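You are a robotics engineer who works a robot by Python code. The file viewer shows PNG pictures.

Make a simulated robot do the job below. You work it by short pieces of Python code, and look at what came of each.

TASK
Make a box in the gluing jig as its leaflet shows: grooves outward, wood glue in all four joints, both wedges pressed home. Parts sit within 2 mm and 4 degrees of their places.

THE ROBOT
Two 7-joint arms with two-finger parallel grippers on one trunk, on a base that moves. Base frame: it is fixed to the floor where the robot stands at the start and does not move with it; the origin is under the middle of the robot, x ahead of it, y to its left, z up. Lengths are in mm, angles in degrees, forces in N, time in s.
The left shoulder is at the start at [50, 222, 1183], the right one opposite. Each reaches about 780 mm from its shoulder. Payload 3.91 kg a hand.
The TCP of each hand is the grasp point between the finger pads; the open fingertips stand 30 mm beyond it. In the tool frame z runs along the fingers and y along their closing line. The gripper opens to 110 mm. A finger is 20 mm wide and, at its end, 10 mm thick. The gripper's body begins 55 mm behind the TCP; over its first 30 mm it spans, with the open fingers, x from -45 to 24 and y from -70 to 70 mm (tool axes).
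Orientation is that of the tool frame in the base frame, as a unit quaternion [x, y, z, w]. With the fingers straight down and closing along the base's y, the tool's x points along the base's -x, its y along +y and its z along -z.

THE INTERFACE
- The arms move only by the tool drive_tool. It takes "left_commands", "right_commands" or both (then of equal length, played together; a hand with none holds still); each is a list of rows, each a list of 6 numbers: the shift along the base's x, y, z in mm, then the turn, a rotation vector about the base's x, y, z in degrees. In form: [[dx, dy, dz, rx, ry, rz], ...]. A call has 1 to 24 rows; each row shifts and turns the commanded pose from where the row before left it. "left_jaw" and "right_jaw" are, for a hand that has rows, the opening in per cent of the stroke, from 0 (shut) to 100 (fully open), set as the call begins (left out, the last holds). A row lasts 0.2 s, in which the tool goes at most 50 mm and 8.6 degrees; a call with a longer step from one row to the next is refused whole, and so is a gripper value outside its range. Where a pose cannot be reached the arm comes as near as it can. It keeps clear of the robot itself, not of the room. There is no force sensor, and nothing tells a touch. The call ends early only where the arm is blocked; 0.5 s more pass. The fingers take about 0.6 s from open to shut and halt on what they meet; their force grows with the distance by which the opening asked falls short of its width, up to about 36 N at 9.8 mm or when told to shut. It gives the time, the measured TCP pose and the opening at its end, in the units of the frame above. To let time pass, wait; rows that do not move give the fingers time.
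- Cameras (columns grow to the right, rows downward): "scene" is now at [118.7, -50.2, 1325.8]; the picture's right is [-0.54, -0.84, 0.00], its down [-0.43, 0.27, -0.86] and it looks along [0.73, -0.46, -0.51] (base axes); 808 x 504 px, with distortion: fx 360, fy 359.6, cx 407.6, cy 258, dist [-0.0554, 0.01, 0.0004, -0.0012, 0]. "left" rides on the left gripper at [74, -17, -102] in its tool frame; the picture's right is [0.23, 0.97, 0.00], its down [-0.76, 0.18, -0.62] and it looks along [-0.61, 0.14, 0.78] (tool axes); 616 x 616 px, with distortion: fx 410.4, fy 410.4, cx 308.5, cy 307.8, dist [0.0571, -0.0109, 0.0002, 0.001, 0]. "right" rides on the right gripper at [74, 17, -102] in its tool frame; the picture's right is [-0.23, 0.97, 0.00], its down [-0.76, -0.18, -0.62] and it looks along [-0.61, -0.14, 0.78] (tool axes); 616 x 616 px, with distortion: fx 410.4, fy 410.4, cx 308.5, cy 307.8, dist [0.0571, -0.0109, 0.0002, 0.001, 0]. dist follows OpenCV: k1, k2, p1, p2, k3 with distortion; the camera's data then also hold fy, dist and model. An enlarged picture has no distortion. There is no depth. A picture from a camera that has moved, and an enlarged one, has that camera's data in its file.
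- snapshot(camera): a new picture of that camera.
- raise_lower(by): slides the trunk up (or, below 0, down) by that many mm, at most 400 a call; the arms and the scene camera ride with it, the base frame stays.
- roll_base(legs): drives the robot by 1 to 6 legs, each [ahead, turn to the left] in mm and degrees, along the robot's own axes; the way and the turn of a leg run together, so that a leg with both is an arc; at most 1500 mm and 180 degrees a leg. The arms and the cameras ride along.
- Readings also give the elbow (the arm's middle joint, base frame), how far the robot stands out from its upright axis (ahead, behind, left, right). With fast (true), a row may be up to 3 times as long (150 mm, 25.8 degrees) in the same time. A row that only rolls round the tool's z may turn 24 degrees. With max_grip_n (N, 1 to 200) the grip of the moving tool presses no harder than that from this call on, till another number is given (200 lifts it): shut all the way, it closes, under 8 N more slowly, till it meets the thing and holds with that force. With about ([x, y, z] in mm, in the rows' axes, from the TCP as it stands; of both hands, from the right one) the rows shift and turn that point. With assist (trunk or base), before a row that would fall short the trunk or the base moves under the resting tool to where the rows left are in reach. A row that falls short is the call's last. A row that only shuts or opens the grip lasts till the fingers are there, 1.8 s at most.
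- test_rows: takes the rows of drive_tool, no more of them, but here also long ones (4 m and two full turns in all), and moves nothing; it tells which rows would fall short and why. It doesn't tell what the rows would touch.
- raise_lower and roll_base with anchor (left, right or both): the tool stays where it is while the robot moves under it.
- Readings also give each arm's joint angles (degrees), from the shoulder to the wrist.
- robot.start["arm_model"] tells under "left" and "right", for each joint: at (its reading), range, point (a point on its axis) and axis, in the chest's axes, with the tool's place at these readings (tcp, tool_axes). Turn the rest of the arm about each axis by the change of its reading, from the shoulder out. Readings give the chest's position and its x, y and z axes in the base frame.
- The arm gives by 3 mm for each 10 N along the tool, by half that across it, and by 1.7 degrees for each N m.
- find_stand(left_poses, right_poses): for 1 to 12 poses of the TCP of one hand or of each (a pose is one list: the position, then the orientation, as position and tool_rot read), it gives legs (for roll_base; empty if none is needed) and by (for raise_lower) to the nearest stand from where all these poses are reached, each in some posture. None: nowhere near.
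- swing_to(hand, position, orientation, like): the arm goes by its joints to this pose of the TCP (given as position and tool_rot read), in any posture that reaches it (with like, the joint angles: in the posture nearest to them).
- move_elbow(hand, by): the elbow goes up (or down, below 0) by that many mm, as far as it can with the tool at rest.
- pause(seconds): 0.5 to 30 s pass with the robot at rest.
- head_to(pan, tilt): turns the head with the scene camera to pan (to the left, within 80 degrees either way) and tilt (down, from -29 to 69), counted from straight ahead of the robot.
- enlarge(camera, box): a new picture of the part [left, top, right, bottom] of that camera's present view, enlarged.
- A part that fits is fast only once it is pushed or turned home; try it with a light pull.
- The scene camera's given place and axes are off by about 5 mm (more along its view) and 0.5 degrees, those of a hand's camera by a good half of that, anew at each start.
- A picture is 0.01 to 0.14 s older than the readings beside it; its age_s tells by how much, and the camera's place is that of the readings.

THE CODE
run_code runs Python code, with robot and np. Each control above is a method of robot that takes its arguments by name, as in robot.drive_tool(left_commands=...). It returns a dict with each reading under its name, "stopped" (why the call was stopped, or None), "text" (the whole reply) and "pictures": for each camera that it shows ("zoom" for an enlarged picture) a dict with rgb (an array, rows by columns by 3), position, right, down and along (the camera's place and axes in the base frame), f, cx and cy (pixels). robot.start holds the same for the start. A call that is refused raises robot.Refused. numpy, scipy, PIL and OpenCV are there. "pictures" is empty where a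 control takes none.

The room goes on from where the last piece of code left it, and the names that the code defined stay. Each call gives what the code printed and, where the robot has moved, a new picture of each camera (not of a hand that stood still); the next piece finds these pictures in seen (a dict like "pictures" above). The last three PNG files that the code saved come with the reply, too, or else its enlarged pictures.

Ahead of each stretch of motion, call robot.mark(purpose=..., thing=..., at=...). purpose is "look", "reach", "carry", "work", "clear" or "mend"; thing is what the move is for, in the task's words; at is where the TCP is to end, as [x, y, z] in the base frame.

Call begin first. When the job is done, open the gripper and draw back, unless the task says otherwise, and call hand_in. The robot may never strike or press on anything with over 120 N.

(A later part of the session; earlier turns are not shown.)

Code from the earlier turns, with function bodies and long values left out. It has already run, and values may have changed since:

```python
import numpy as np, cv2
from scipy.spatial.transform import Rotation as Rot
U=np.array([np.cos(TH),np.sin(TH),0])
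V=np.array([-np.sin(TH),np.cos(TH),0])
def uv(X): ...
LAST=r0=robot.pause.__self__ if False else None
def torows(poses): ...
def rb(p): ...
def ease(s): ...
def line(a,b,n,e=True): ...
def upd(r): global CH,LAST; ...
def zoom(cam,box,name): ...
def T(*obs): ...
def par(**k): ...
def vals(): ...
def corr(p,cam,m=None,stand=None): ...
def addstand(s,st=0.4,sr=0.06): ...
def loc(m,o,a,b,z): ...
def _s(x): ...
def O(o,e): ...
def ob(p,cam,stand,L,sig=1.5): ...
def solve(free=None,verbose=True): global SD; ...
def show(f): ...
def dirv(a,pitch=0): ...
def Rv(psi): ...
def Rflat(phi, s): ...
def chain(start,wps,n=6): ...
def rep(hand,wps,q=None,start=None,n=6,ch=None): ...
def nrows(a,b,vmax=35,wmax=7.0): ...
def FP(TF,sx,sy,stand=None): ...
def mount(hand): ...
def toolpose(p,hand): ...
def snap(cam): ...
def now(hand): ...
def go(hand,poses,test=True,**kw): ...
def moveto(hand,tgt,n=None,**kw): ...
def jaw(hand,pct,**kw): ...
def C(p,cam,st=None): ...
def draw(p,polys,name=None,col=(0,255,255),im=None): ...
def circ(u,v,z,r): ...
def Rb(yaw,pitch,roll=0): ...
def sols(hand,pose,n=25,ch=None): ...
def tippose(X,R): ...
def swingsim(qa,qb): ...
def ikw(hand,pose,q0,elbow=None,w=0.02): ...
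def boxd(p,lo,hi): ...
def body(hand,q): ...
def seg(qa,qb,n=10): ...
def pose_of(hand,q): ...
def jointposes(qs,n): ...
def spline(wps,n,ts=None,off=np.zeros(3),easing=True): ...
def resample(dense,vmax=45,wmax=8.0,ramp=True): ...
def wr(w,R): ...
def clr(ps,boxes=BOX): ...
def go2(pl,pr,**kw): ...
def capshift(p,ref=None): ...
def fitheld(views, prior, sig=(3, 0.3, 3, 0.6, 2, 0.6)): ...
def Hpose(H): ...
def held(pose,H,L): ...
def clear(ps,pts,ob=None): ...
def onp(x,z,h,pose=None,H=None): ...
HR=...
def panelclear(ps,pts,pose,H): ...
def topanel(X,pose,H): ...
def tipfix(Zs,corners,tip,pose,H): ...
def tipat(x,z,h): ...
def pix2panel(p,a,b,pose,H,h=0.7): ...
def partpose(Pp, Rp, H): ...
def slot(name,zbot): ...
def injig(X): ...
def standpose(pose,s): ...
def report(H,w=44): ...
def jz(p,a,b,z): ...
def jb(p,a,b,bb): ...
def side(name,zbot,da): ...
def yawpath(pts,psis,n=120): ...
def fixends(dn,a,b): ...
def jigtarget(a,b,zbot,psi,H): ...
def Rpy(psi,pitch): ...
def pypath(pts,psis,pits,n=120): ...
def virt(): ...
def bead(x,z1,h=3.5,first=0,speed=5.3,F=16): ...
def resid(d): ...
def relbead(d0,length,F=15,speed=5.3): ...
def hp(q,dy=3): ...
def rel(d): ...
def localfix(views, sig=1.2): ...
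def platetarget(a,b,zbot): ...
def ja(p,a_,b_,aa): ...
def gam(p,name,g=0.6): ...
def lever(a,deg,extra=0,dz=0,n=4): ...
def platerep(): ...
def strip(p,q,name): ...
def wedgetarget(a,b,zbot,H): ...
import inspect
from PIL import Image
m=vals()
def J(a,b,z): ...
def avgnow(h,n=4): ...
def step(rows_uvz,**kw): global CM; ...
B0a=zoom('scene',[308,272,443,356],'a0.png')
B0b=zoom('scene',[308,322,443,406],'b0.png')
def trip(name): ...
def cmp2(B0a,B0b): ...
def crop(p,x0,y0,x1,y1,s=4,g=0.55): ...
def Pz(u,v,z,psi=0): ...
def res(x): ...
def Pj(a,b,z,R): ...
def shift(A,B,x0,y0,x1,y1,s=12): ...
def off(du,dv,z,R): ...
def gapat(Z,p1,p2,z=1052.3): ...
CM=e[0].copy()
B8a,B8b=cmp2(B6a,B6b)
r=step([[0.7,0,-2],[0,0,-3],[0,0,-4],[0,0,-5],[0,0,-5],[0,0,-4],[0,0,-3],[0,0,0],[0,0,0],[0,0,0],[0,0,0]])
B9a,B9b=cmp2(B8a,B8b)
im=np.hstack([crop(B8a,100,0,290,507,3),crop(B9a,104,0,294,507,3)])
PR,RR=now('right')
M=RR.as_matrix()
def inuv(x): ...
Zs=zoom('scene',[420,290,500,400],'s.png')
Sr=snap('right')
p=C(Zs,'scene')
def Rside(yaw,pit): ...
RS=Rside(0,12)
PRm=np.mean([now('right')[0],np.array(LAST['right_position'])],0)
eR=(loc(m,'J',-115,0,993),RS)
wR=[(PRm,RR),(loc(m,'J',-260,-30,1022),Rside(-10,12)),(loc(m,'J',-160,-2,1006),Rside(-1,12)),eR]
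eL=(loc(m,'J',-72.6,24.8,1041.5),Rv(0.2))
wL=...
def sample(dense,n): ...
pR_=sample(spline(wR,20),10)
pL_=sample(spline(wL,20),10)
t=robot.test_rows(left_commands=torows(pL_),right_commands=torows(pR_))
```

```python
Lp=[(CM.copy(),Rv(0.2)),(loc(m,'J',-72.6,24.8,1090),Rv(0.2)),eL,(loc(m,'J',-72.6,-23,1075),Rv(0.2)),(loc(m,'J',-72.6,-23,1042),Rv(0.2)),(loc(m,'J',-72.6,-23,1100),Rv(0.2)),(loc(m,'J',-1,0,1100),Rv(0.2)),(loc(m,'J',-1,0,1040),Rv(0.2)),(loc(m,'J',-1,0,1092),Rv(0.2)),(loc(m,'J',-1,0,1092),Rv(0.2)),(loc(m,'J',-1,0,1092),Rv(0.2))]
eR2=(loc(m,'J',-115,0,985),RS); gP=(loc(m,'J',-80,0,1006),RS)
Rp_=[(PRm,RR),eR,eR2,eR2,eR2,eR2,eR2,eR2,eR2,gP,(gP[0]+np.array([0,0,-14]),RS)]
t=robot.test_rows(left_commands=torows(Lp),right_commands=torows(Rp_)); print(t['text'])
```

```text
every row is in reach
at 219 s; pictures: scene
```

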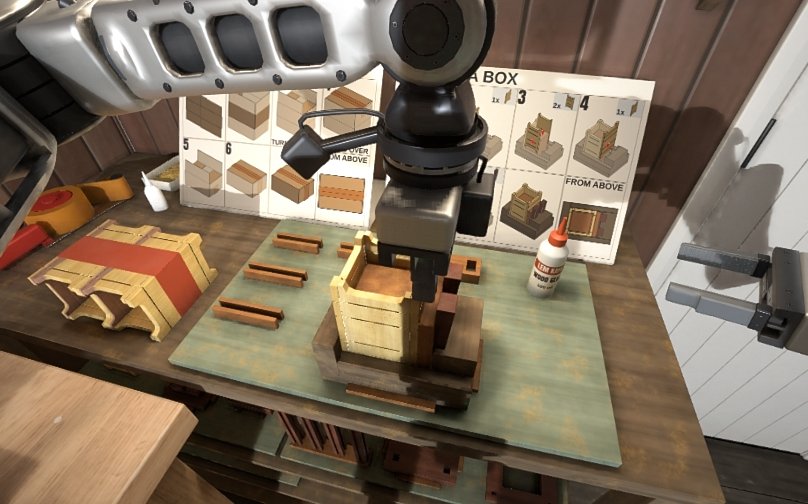

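```python
robot.mark(purpose='mend',thing='near wedge',at=list(map(float,eL[0])))
r=step([[0,0,10],[0,0,11],[0,0,9]])
eL=(loc(m,'J',-73.0,24.8,1042),Rv(0.2))
wL=[(CM.copy(),Rv(0.2)),(loc(m,'J',-60,31,1091),Rv(0.2)),(loc(m,'J',-72,25,1072),Rv(0.2)),eL]
pL_=sample(spline(wL,20),10)
r=robot.drive_tool(left_commands=torows(pL_),right_commands=torows(pR_),left_jaw=30,right_jaw=46); upd(r)
CM=eL[0].copy(); CR=eR[0].copy()
print(r['stopped'],r['t'],injig(now('left')[0]),injig(np.array(r['left_position'])),injig(now('right')[0]),injig(np.array(r['right_position'])))
Zs=zoom('scene',[405,270,525,400],'s.png'); gam(Zs,'s.png',0.55)
Sr=snap('right'); gam(Sr,'r.png')
```

```text
stopped None t 220.2 tcp jig [ -48.28   38.08 1089.56] defl uvz [-1.9 -0.5  0.1] width 0.0
None 222.6 [ -73.44   22.92 1039.51] [ -73.14   22.72 1041.7 ] [-115.14   -1.52  990.97] [-113.49   -2.24  992.1 ]
at 223 s; pictures: scene, right, left, s.png, r.png
```

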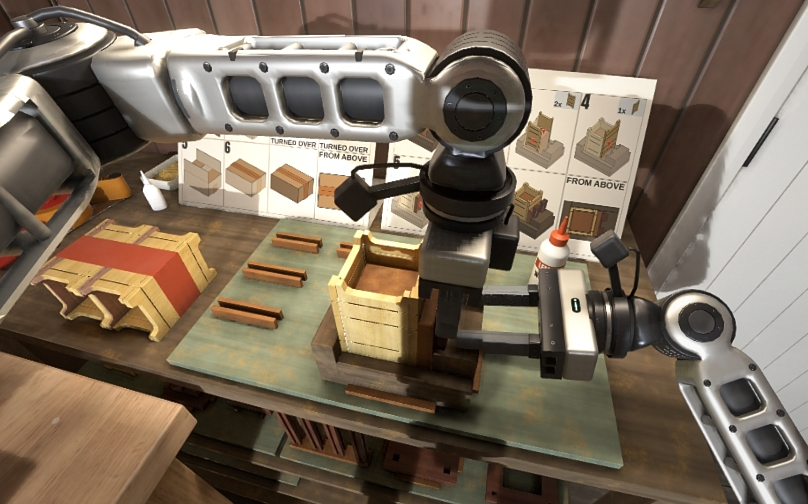

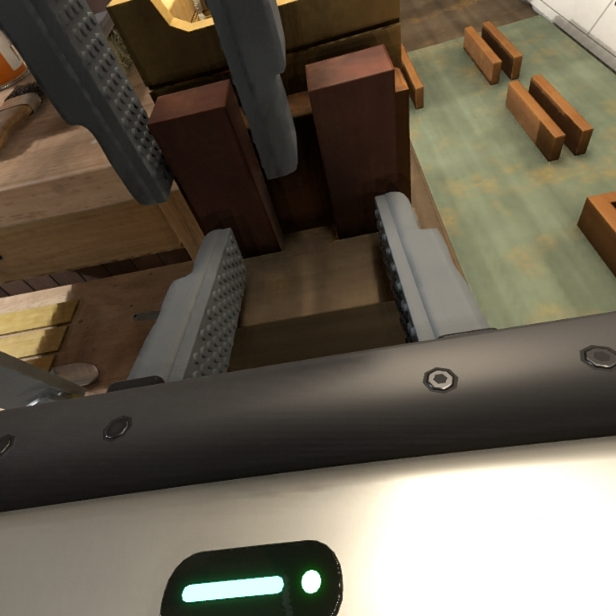

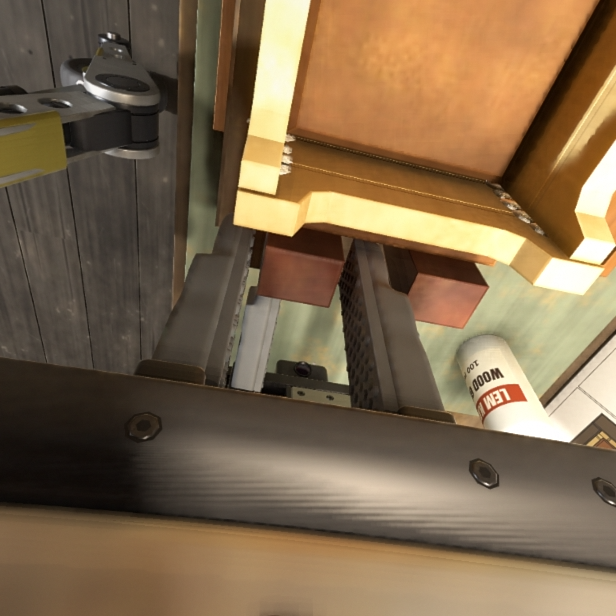

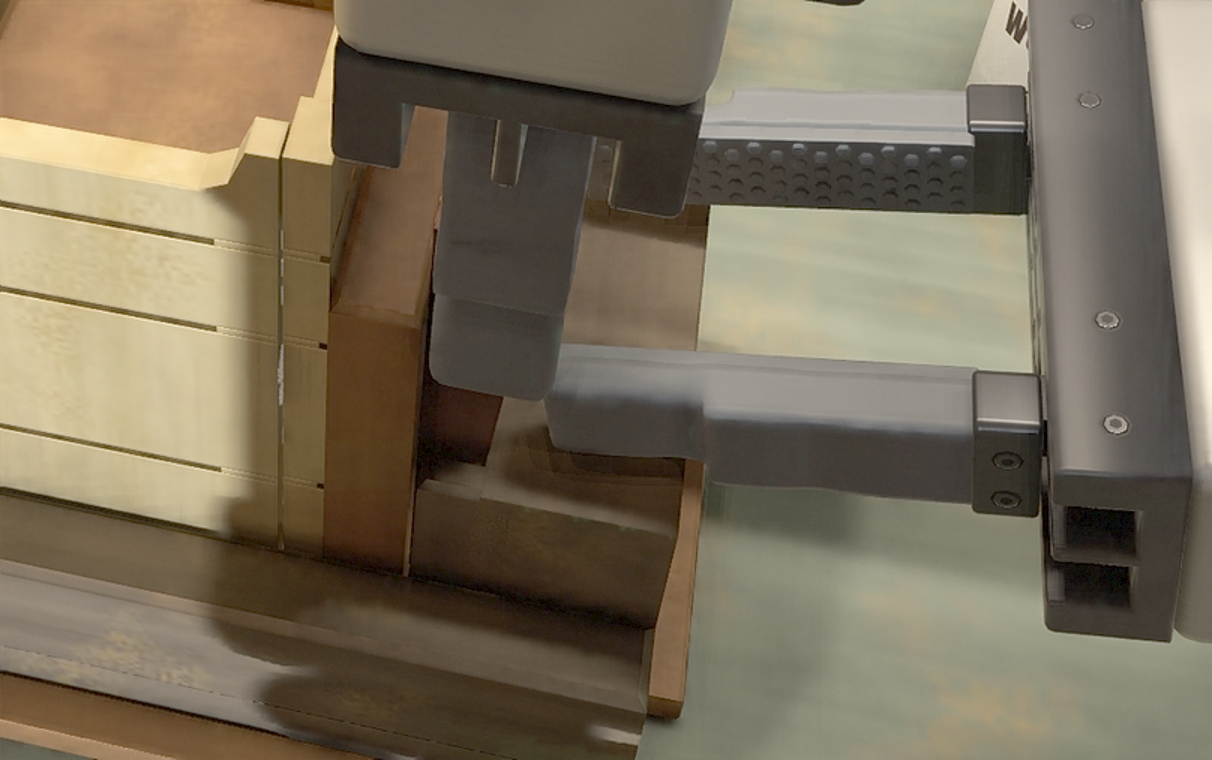

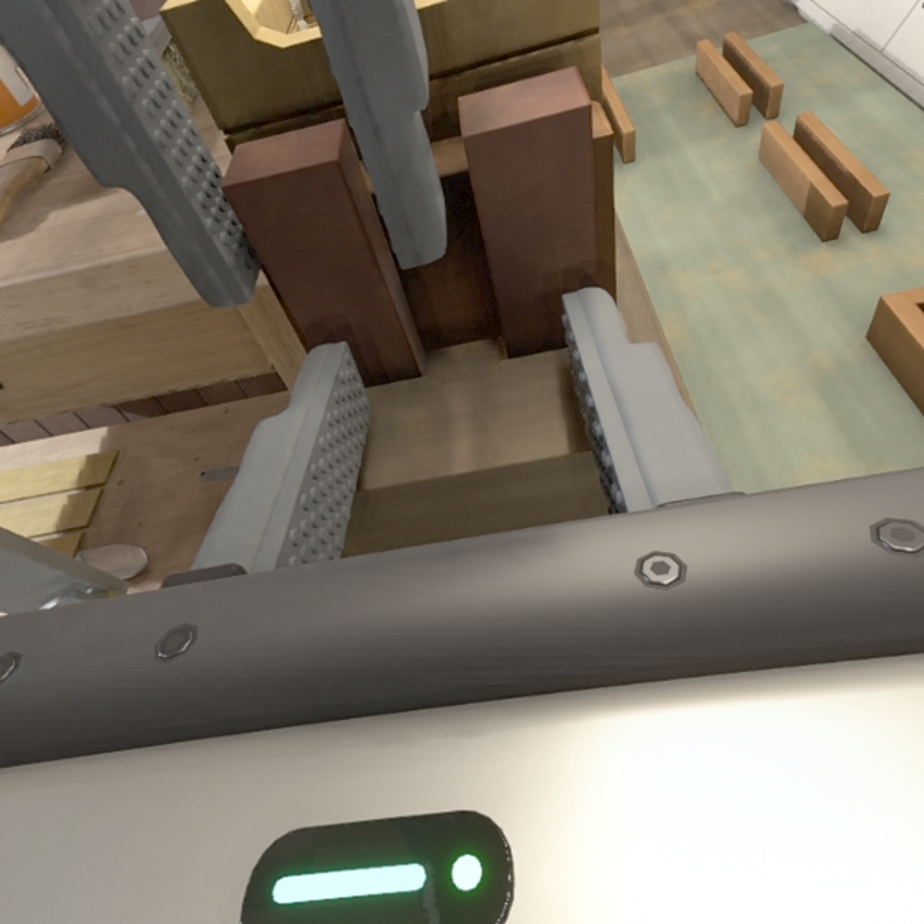

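```python
def rw(rows): return [list(map(float,r[0]*U+r[1]*V+np.array([0,0,r[2]])))+(list(map(float,r[3]*U+r[4]*V+np.array([0,0,r[5]]))) if len(r)>3 else [0.,0.,0.]) for r in rows]
def step2(L=None,Rr=None,**kw):
    global CM,CR
    a={}
    if L is not None: a['left_commands']=rw(L); CM=CM+np.sum([x[:3] for x in a['left_commands']],0)
    if Rr is not None: a['right_commands']=rw(Rr); CR=CR+np.sum([x[:3] for x in a['right_commands']],0)
    r=robot.drive_tool(**a,**kw); upd(r)
    print('stopped',r['stopped'],'t',r['t'])
    for h,c in (('left',CM),('right',CR)):
        P=(now(h)[0]+np.array(r[h+'_position']))/2; d=P-c
        print(' ',h,np.round(injig(P),1),'defl',np.round([d@U,d@V,d[2]],1),'w',r[h+'_gripper_width'])
    return r
robot.mark(purpose='mend',thing='near wedge',at=list(map(float,CM+np.array([0,0,20]))))
Z0=[0,0,0]
r=step2([[0,0.8,0],Z0,Z0,[0,0,3],[0,0,5],[0,0,6],[0,0,6]],[[0,1,-3.5],[0,0.5,-3.5],[0,0,-2.5],Z0,Z0,Z0,Z0],left_jaw=0)
Zs=zoom('scene',[405,270,525,400],'s.png'); gam(Zs,'s.png',0.55)
Sr=snap('right'); gam(Sr,'r.png')
```

```text
stopped None t 224.5
  left [ -73.4   23.1 1061.8] defl [-0.4 -2.5 -0.2] w 22.9
  right [-114.3   -0.7  988.5] defl [ 0.7 -2.2  5. ] w 50.5
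at 224 s; pictures: scene, right, left, s.png, r.png
```

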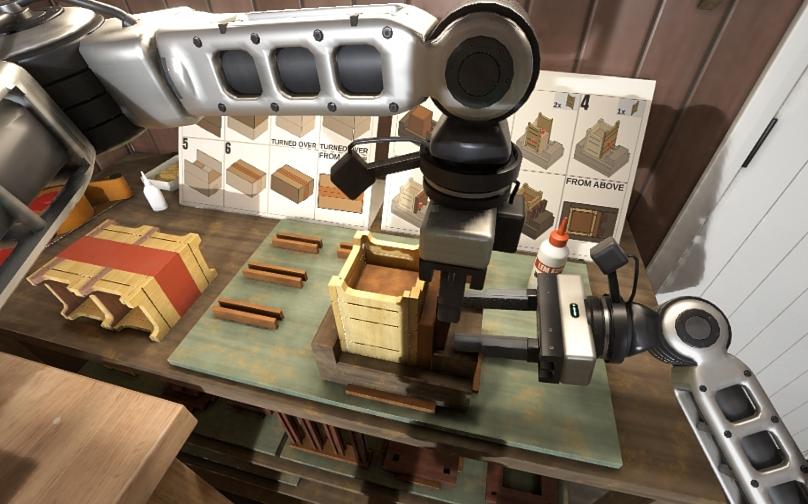

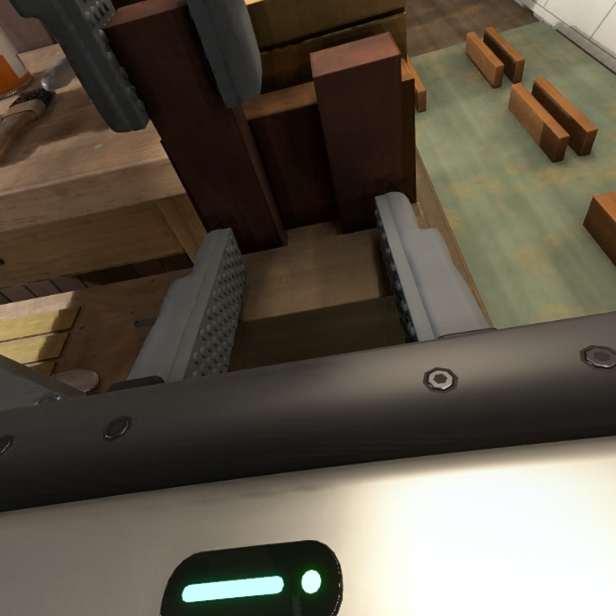

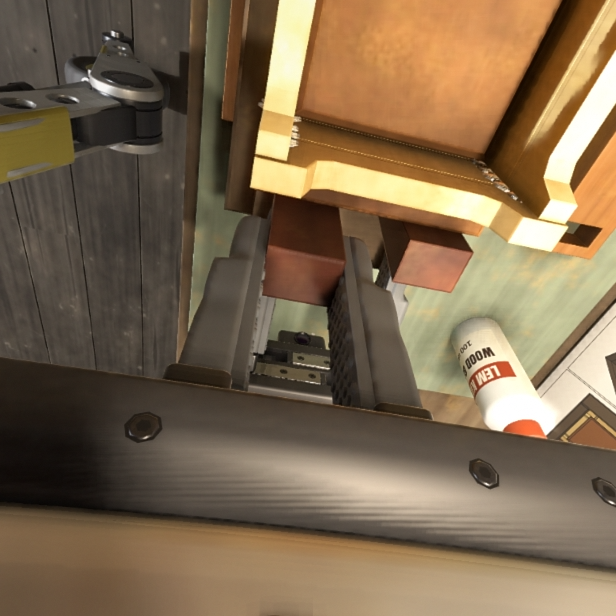

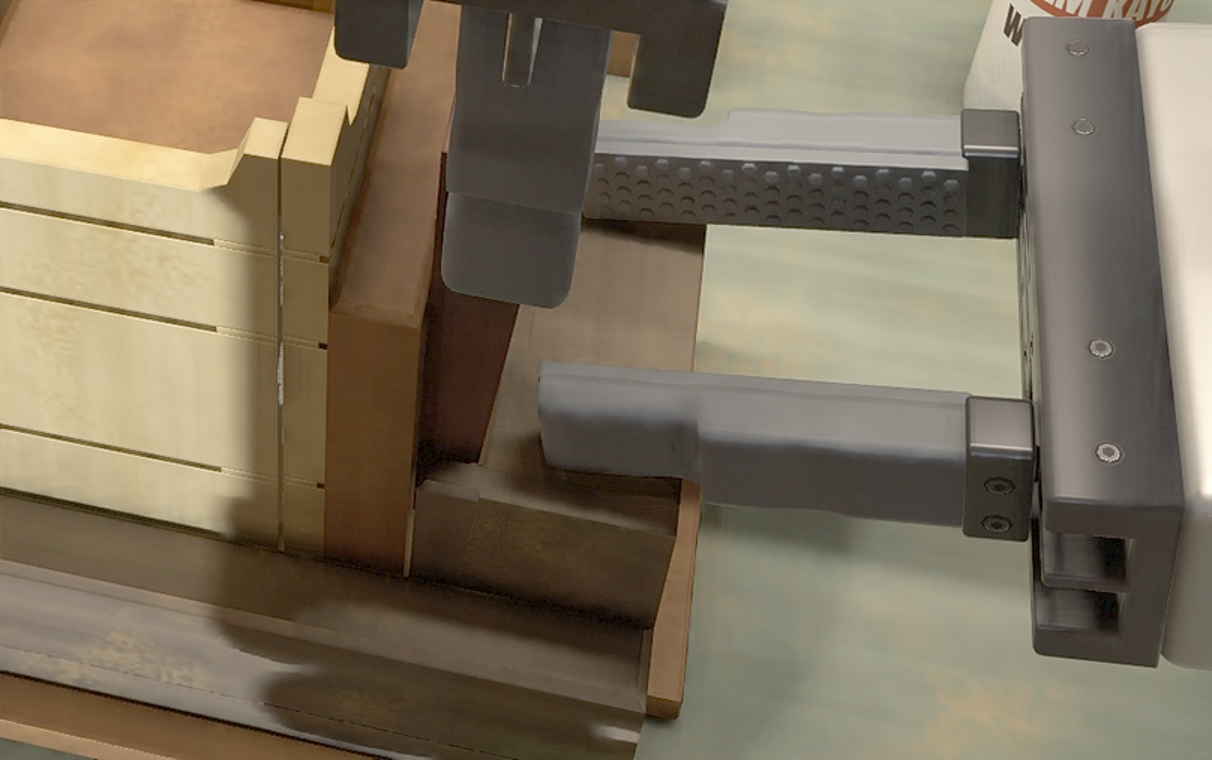

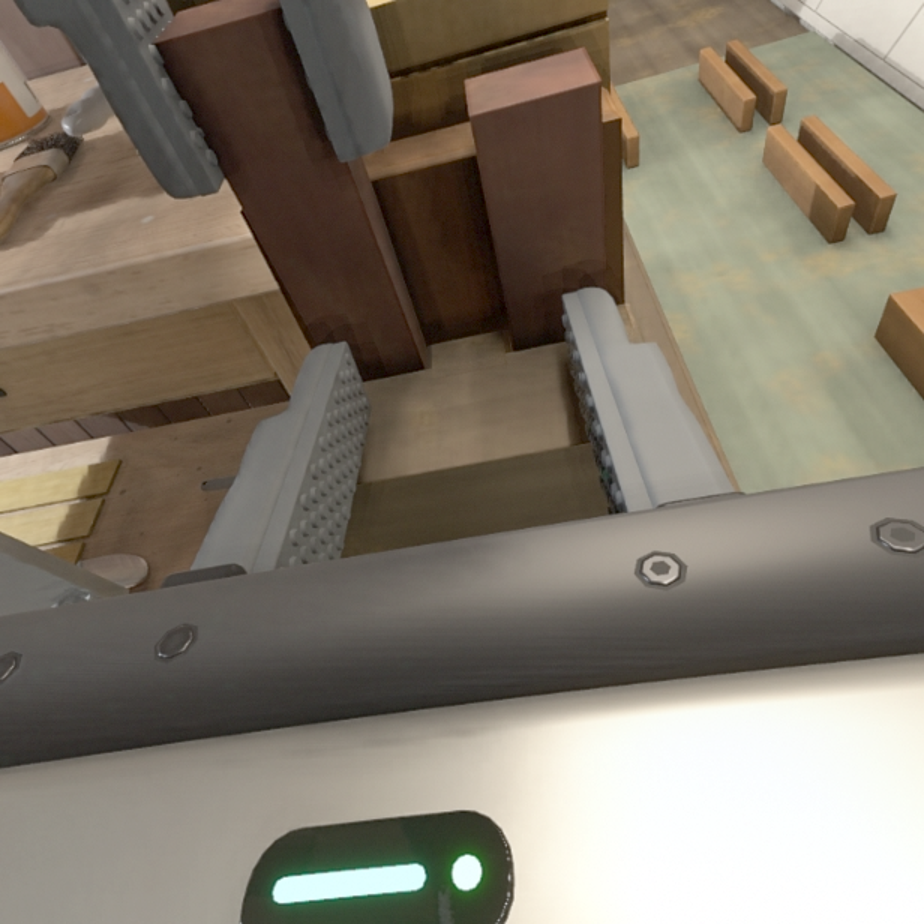

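```python
eL=(loc(m,'J',-73.0,-22.0,1043),Rv(0.2))
robot.mark(purpose='mend',thing='far wedge',at=list(map(float,eL[0])))
wL=[(CM.copy(),Rv(0.2)),(CM+np.array([0,0,14]),Rv(0.2)),(loc(m,'J',-73,14,1086),Rv(0.2)),(loc(m,'J',-73,-12,1082),Rv(0.2)),(loc(m,'J',-73,-22,1062),Rv(0.2)),eL]
pL_=resample(spline(wL,20),15,8); pL_=[pL_[0]]+pL_
for a in pL_: print(np.round(injig(a[0]),1))
r=go('left',pL_,left_jaw=30); CM=eL[0].copy()
Sr=snap('right'); gam(Sr,'r.png')
```

```text
[ -73.    25.6 1062. ]
[ -73.    25.6 1062. ]
[ -73.    25.6 1069. ]
[ -73.    21.8 1081.9]
[ -73.     8.9 1085.8]
[ -73.    -5.  1083.9]
[ -73.   -16.8 1077.2]
[ -73.   -21.7 1064.1]
[ -73.  -22. 1050.]
[ -73.  -22. 1043.]
left at [ 786.92  -73.45 1042.68] err [ 0.23 -0.74 -0.32] roterr [-0.14 -0.13 -0.04] w 32.7 q [ 96.  22. -89. 101.  96. -92. -10.] t 227.0
at 227 s; pictures: scene, left, r.png
```

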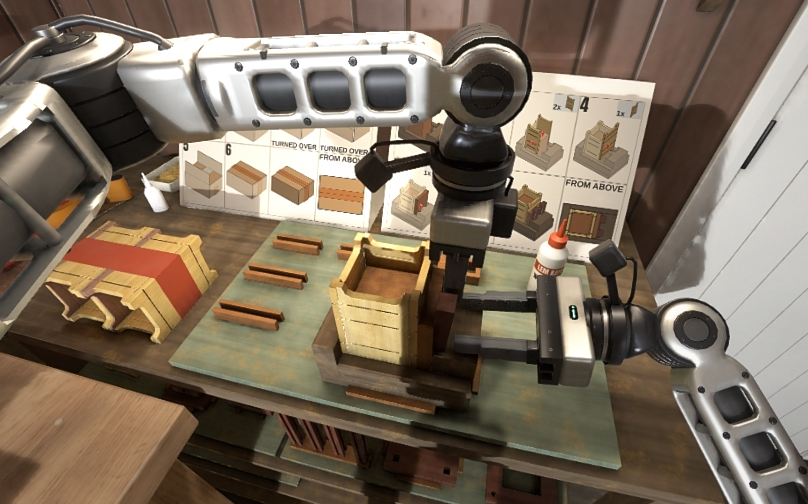

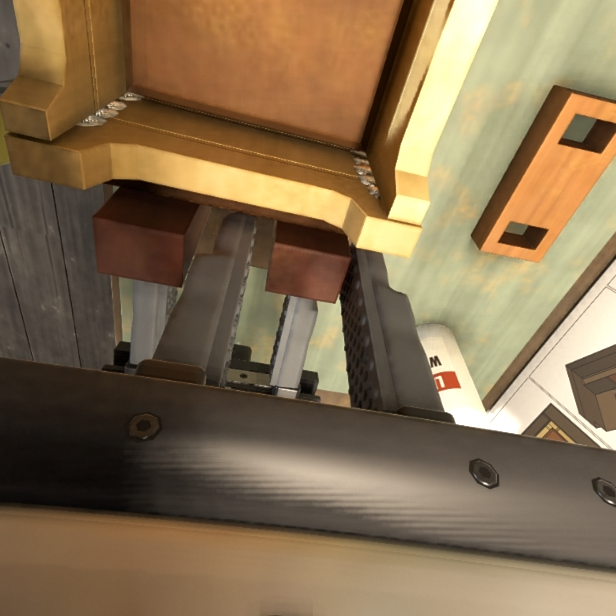

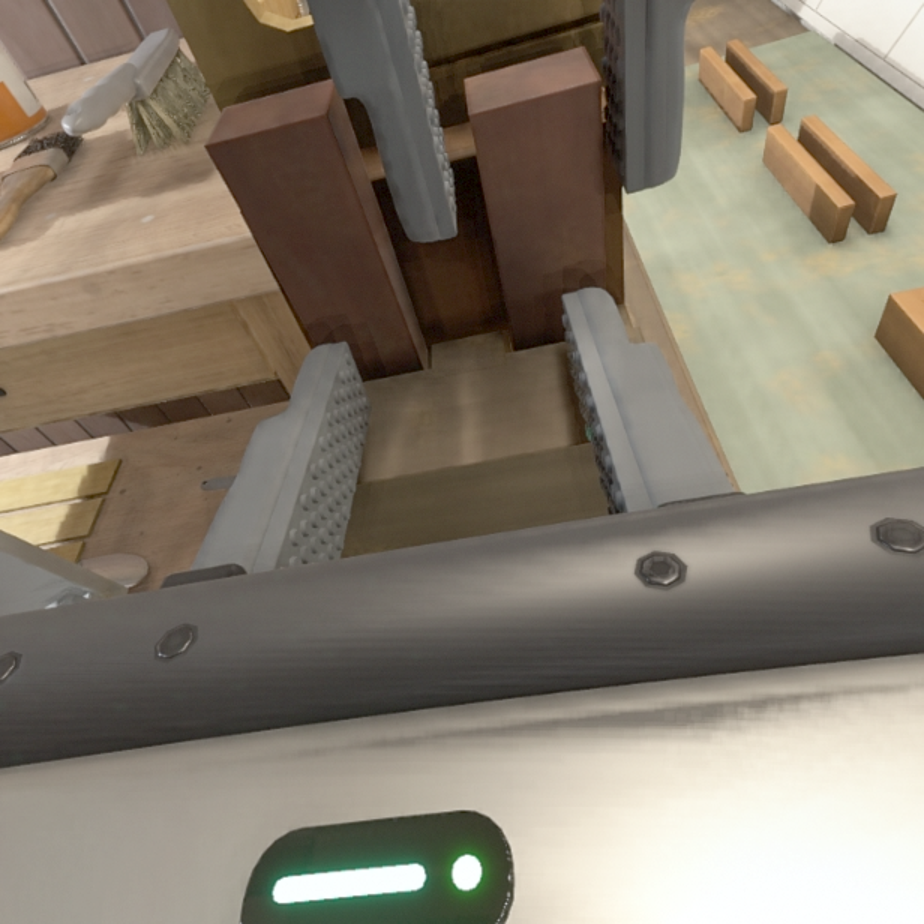

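```python
B10a,B10b=cmp2(B0a,B0b)
im=np.hstack([crop(B0b,570,130,808,330,3,0.45),crop(B10b,570,130,808,330,3,0.45)]); Image.fromarray(im).save('c3.png')
Zr13=zoom('right',[120,10,440,330],'r.png'); gam(Zr13,'r.png',0.5)
```

```text
at 227 s; pictures: cmp.png, c3.png, r.png
```

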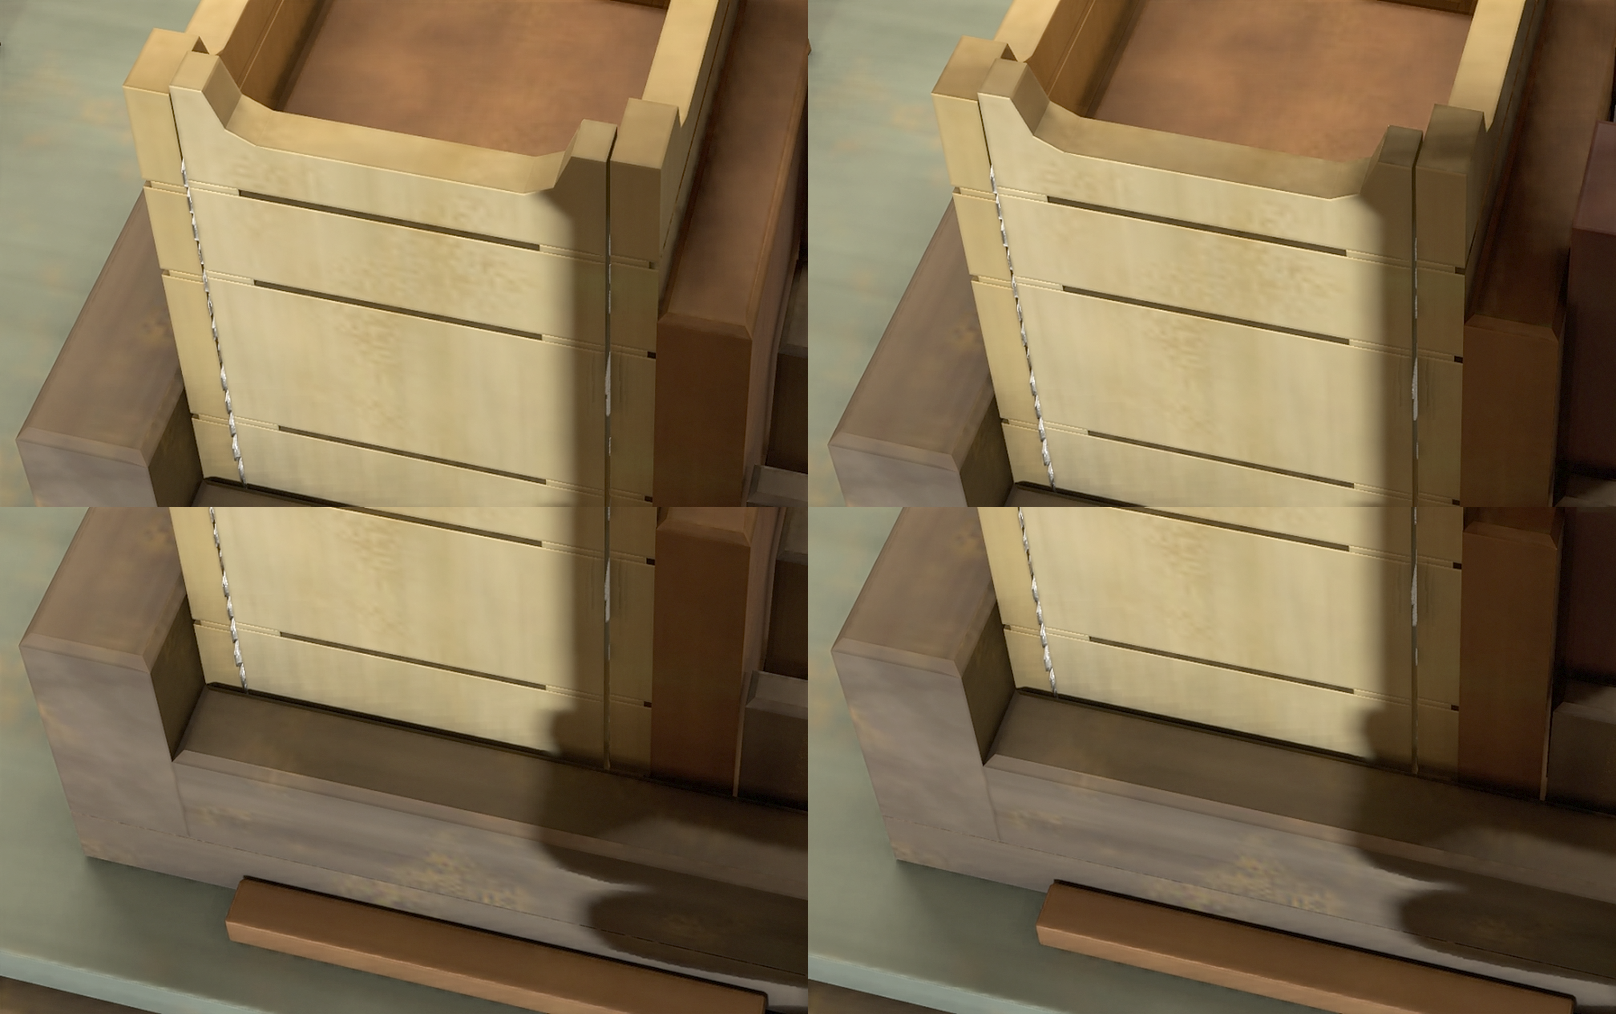

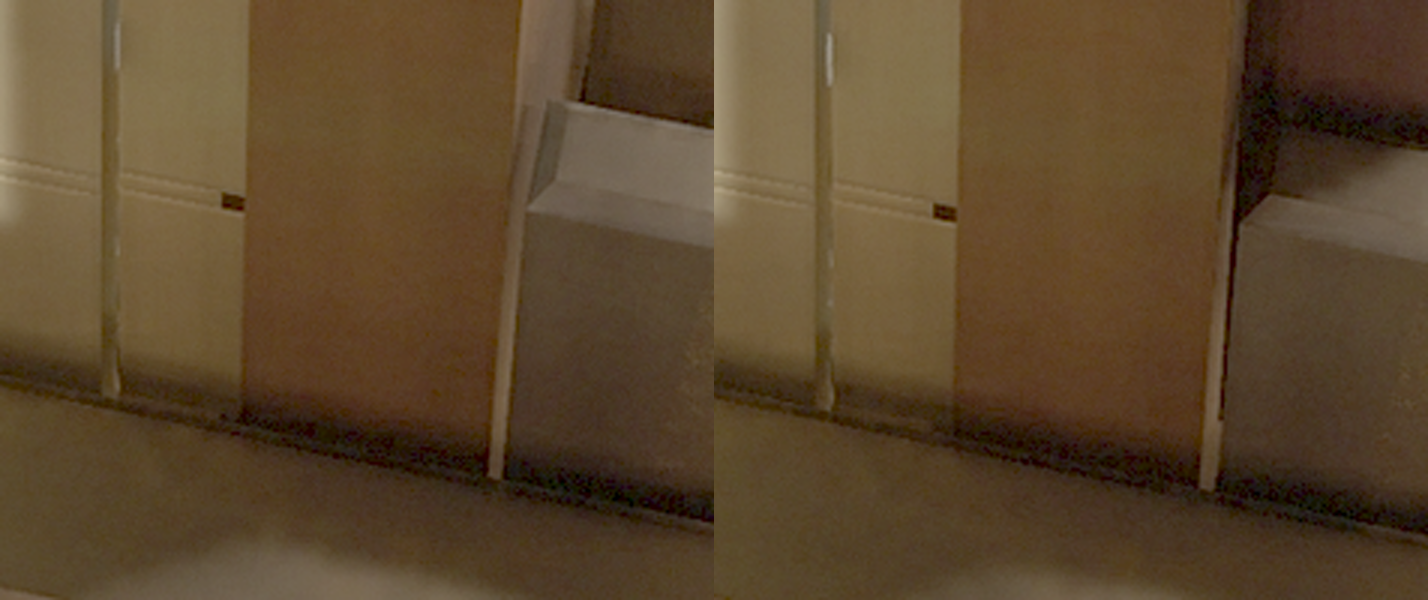

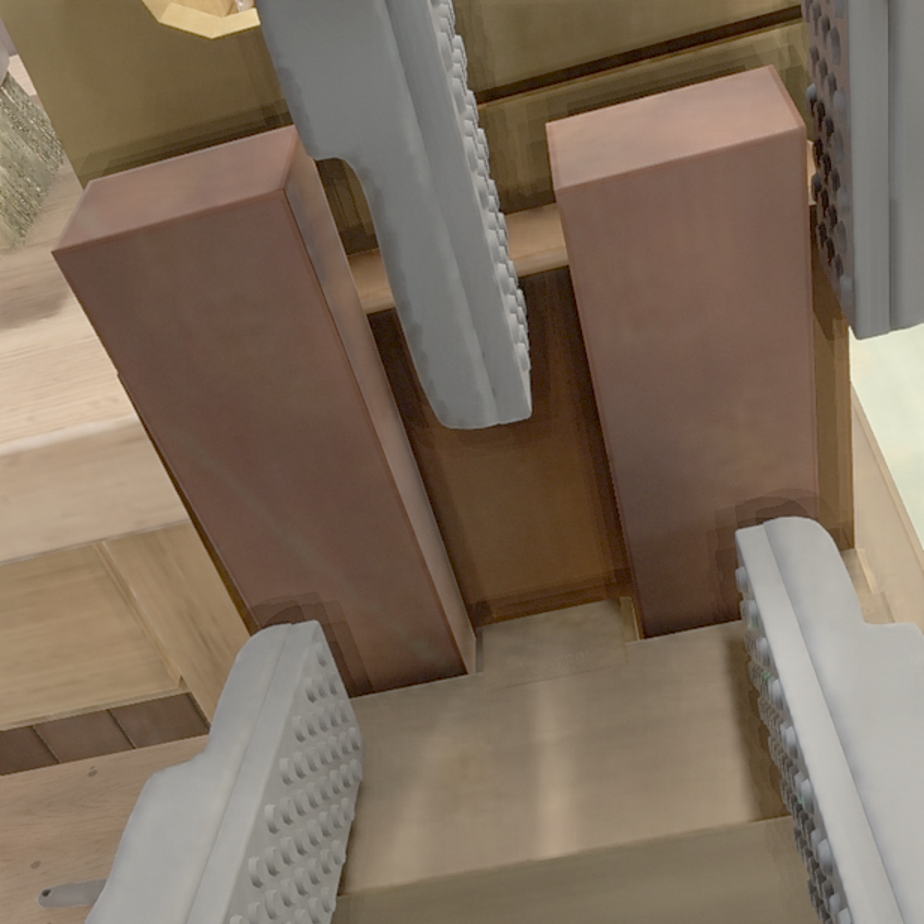

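```python
from scipy.ndimage import map_coordinates, gaussian_filter1d
def prof(P,x0,y0,x1,y1,half=22):
    g=P['rgb'].astype(float).sum(2)
    n=int(abs(y1-y0)); ys=np.linspace(y0,y1,n); xs=np.linspace(x0,x1,n)
    o=np.arange(-half,half+0.01,0.25)
    return o,np.mean([map_coordinates(g,[np.full_like(o,y),x+o],order=1) for x,y in zip(xs,ys)],0)
names=['B0b','B3b','B4b','B5b','B6b','B7b','B8b','B9b','B10b']
tiles=[]
for nm in names:
    P=globals()[nm]
    s=shift(B0b,P,760,195,795,300,s=12) if False else shift(B0b,P,20,110,170,260,s=19)
    dy=int(round(s[1]))
    tiles.append(crop(P,722,225+dy,762,295+dy,5,0.4))
    print(nm,s)
Image.fromarray(np.hstack(tiles)).save('c1.png')
```

```text
B0b [0. 0. 1.]
B3b [ 6.03 -2.68  0.98]
B4b [ 5.16 -2.56  0.96]
B5b [ 3.2  -3.67  0.97]
B6b [  2.24 -16.74   0.96]
B7b [  4.07 -19.     0.97]
B8b [ -2.75 -11.91   0.97]
B9b [  3.19 -10.02   0.98]
B10b [3.34 4.68 0.96]
at 227 s; pictures: c1.png
```

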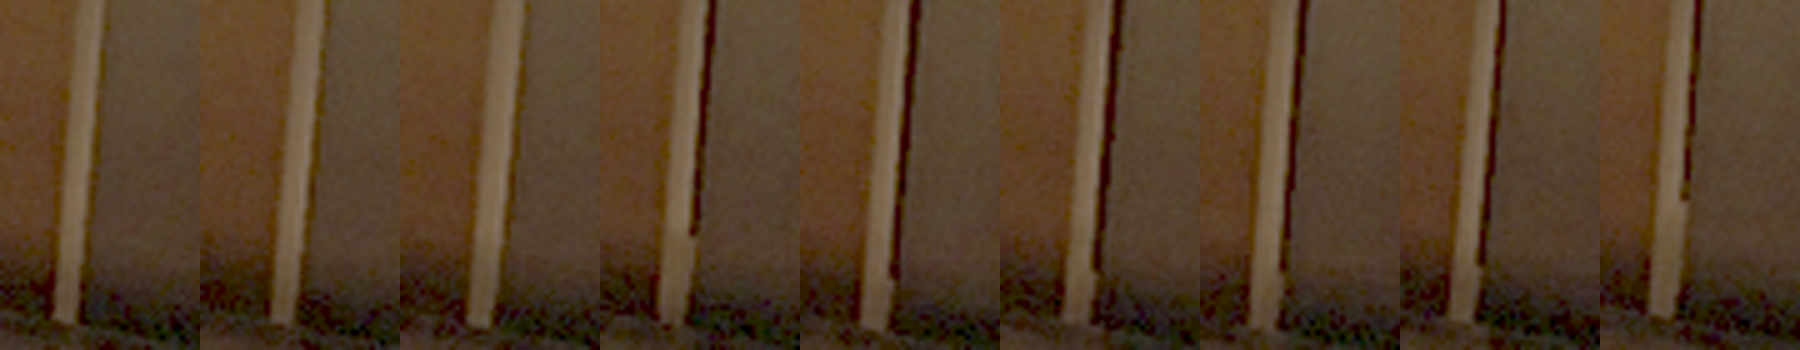

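```python
ZLw=zoom('left',[80,130,380,430],'l.png'); gam(ZLw,'l.png',0.5)
p=C(Zr13,'right')
for nm,pts in dict(W2back=[(54,252),(286,190)],W2front=[(91,181),(295,126)],W1back=[(556,189),(803,126)],W1front=[(547,123),(771,66)],plateTopBackEdge=[(367,313),(568,264)]).items():
    a0={'W2back':-79.8,'W2front':-61.1,'W1back':-79.5,'W1front':-60.8,'plateTopBackEdge':-61.2}[nm]
    q=[ja(p,c/1.5,r_/1.5,a0) for c,r_ in pts]; print(nm,np.round(q,1).tolist(),round(float(np.linalg.norm(q[0]-q[1])),2))
for nm,(c,r_) in dict(slotW2R=(476,673),slotW1L=(638,640),midtoothL=(480,628),midtoothR=(620,598)).items(): print(nm,jz(p,c/1.5,r_/1.5,972))
```

```text
W2back [[-79.8, 35.2, 1037.9], [-79.8, 10.9, 1037.9]] 24.24
W2front [[-61.1, 35.4, 1037.9], [-61.1, 11.9, 1037.7]] 23.49
W1back [[-79.5, -14.3, 1031.8], [-79.5, -38.2, 1031.7]] 23.87
W1front [[-60.8, -14.3, 1031.6], [-60.8, -38.3, 1031.3]] 24.03
plateTopBackEdge [[-61.2, 11.0, 1017.0], [-61.2, -13.5, 1016.8]] 24.48
slotW2R [-75.83   9.88 972.  ]
slotW1L [-75.87 -12.95 972.  ]
midtoothL [-66.1    9.21 972.  ]
midtoothR [-65.98 -11.33 972.  ]
at 227 s; pictures: l.png
```

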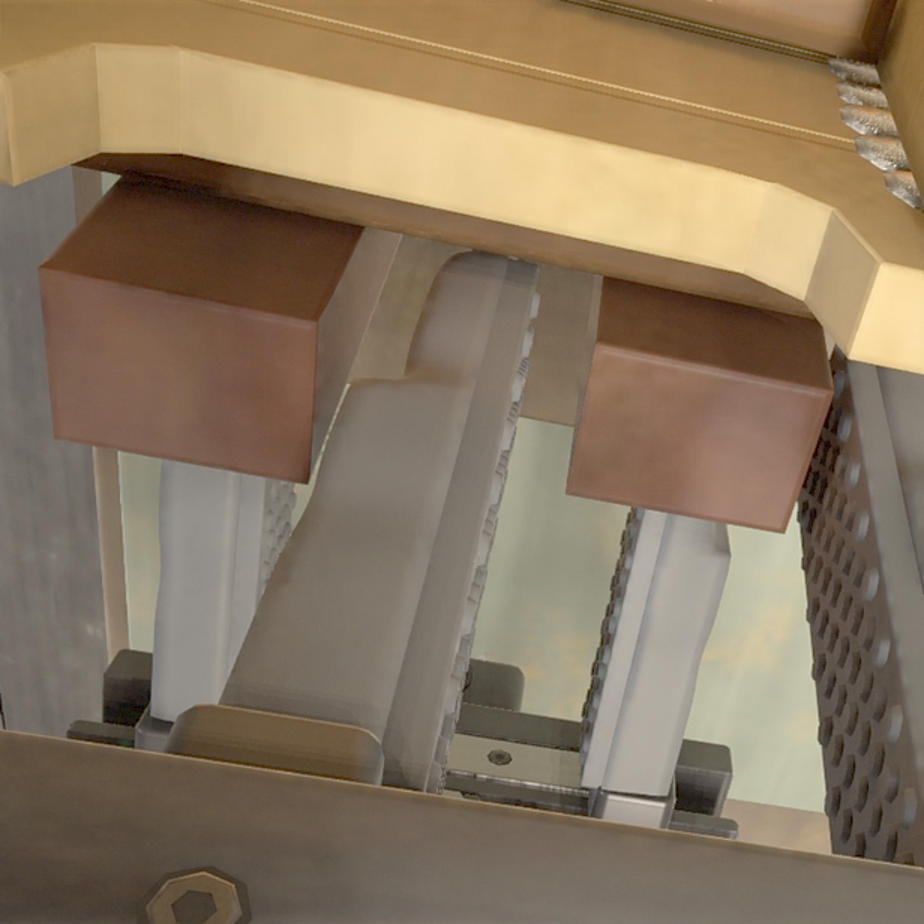

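```python
robot.mark(purpose='mend',thing='far wedge',at=list(map(float,CM+np.array([0,0,12]))))
r=step2([[0,-1.3,0],Z0,Z0,[0,0,3],[0,0,5],[0,0,4]],None,left_jaw=0)
Zr14=zoom('right',[120,10,440,330],'r.png'); gam(Zr14,'r.png',0.5)
```

```text
stopped None t 228.5
  left [ -74.2  -24.8 1055.7] defl [-1.2 -1.5  0.7] w 22.5
  right [-114.4   -0.6  988.5] defl [ 0.6 -2.1  5. ] w 50.5
at 229 s; pictures: scene, left, r.png
```

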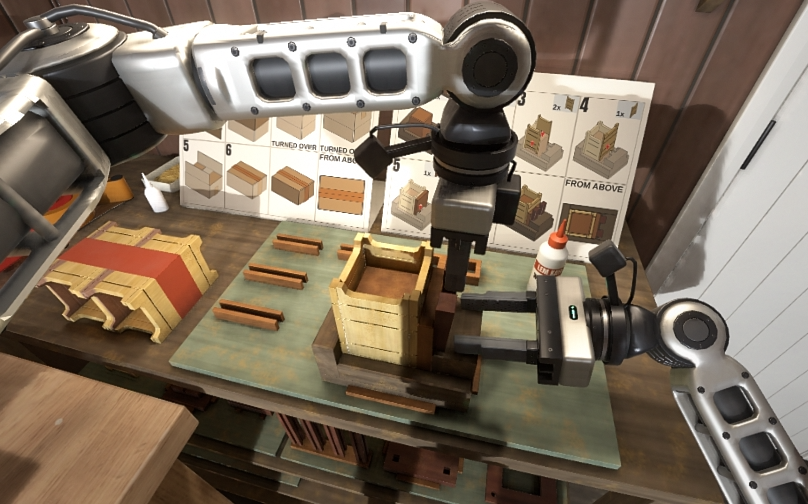

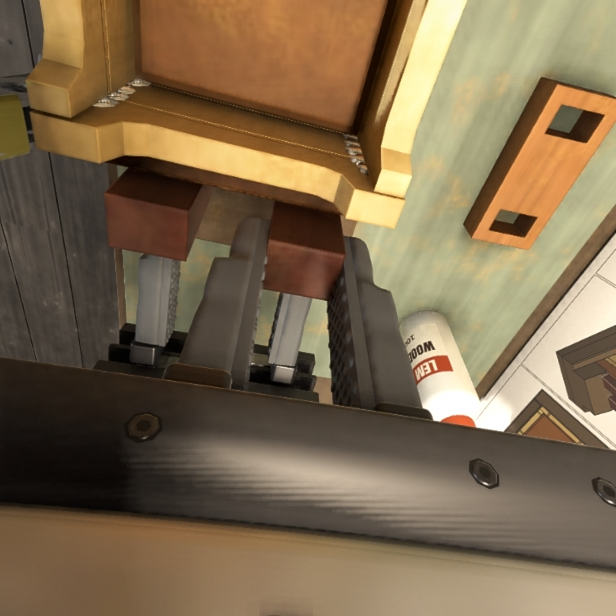

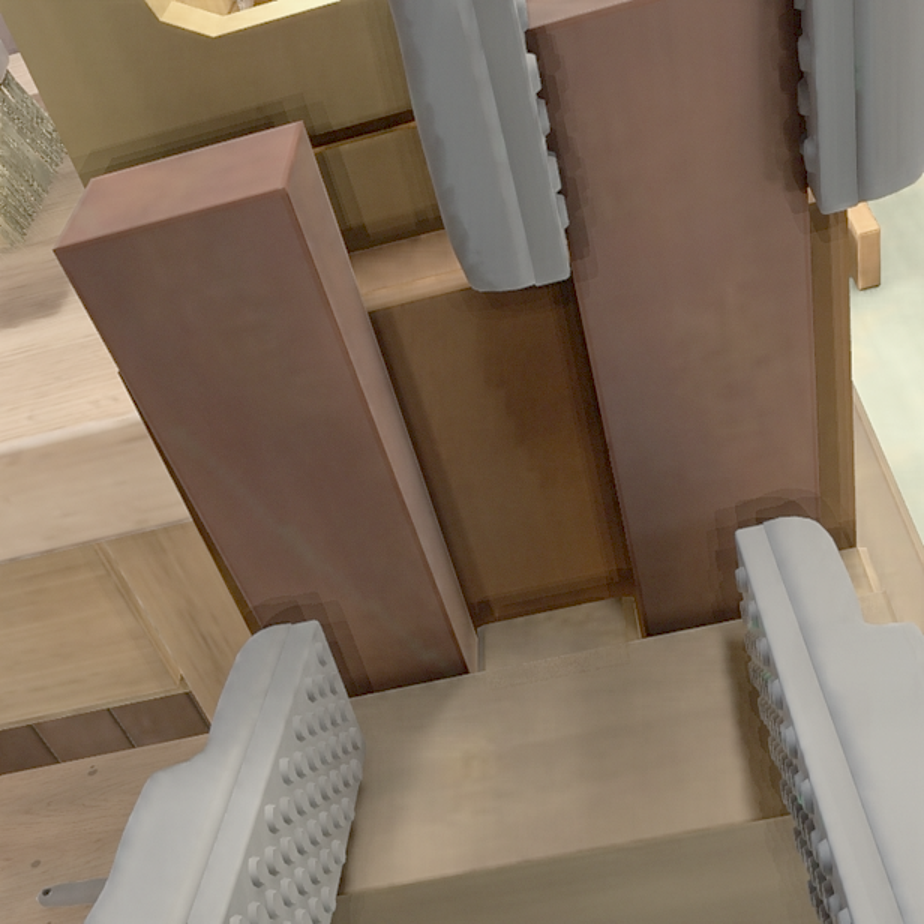

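```python
eL=(loc(m,'J',0,2.0,1042),Rv(0.2))
robot.mark(purpose='mend',thing='box',at=list(map(float,eL[0])))
r=step2([[0,0,0],[0,0,9],[2,1,14],[8,3,13]],None,left_jaw=30)
wL=[(CM.copy(),Rv(0.2)),(loc(m,'J',-30,-7,1096),Rv(0.2)),(loc(m,'J',-3,1.5,1084),Rv(0.2)),(loc(m,'J',0,2,1062),Rv(0.2)),eL]
pL_=resample(spline(wL,20),17,8)
for a in pL_: print(np.round(injig(a[0]),1))
```

```text
stopped None t 230.1
  left [ -64.3  -21.7 1091. ] defl [-1.3 -2.3 -0. ] w 33.0
  right [-114.2   -0.7  988.5] defl [ 0.8 -2.2  5. ] w 50.5
[ -63.   -19.3 1091. ]
[ -56.1  -16.6 1093.4]
[ -41.6  -11.2 1095.8]
[ -26.8   -5.9 1095.7]
[ -12.5   -1.3 1091.5]
[  -2.1    1.7 1081.1]
[  -0.1    2.  1065.5]
[  -0.     2.  1049.8]
[  -0.    2. 1042.]
at 230 s; pictures: scene, left
```

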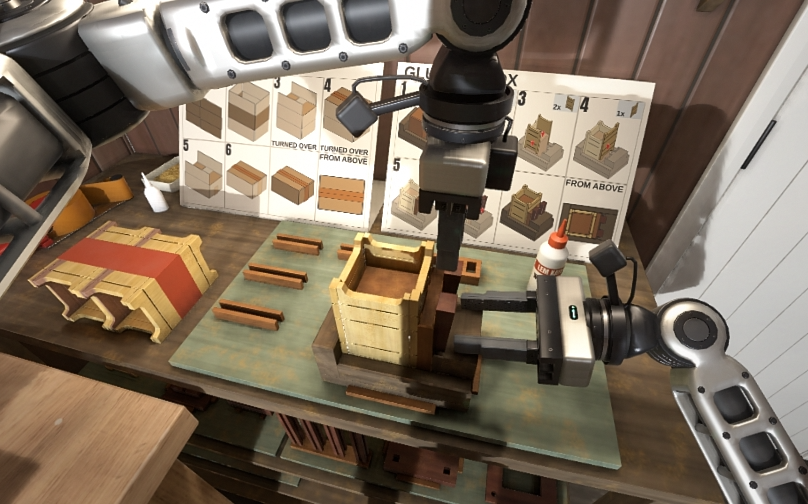

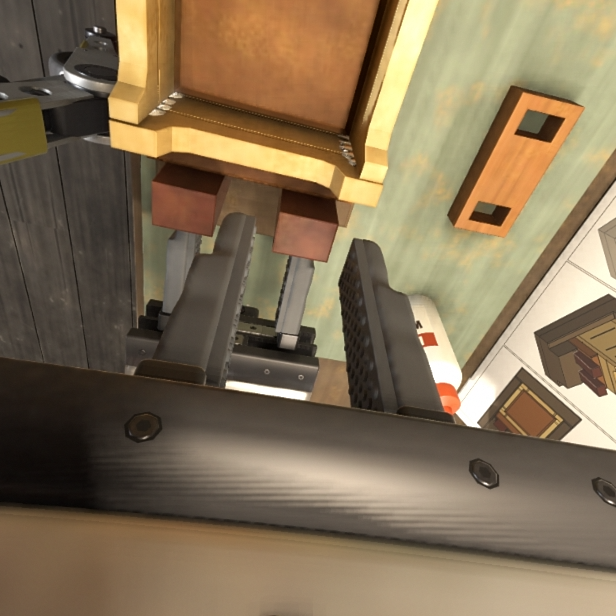

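```python
r=go('left',pL_,left_jaw=95); CM=eL[0].copy()
ZLb=snap('left'); gam(ZLb,'l.png',0.7)
Zs=zoom('scene',[315,215,475,385],'s.png'); gam(Zs,'s.png',0.6)
Zr15=zoom('right',[120,0,440,320],'r.png'); gam(Zr15,'r.png',0.5)
```

```text
left at [ 858.89  -50.29 1041.05] err [-0.7  -1.86 -0.95] roterr [-0.1   0.09 -0.01] w 104.0 q [ 96.  36. -88. 114.  97. -94. -12.] t 232.2
at 232 s; pictures: scene, left, l.png, s.png, r.png
```

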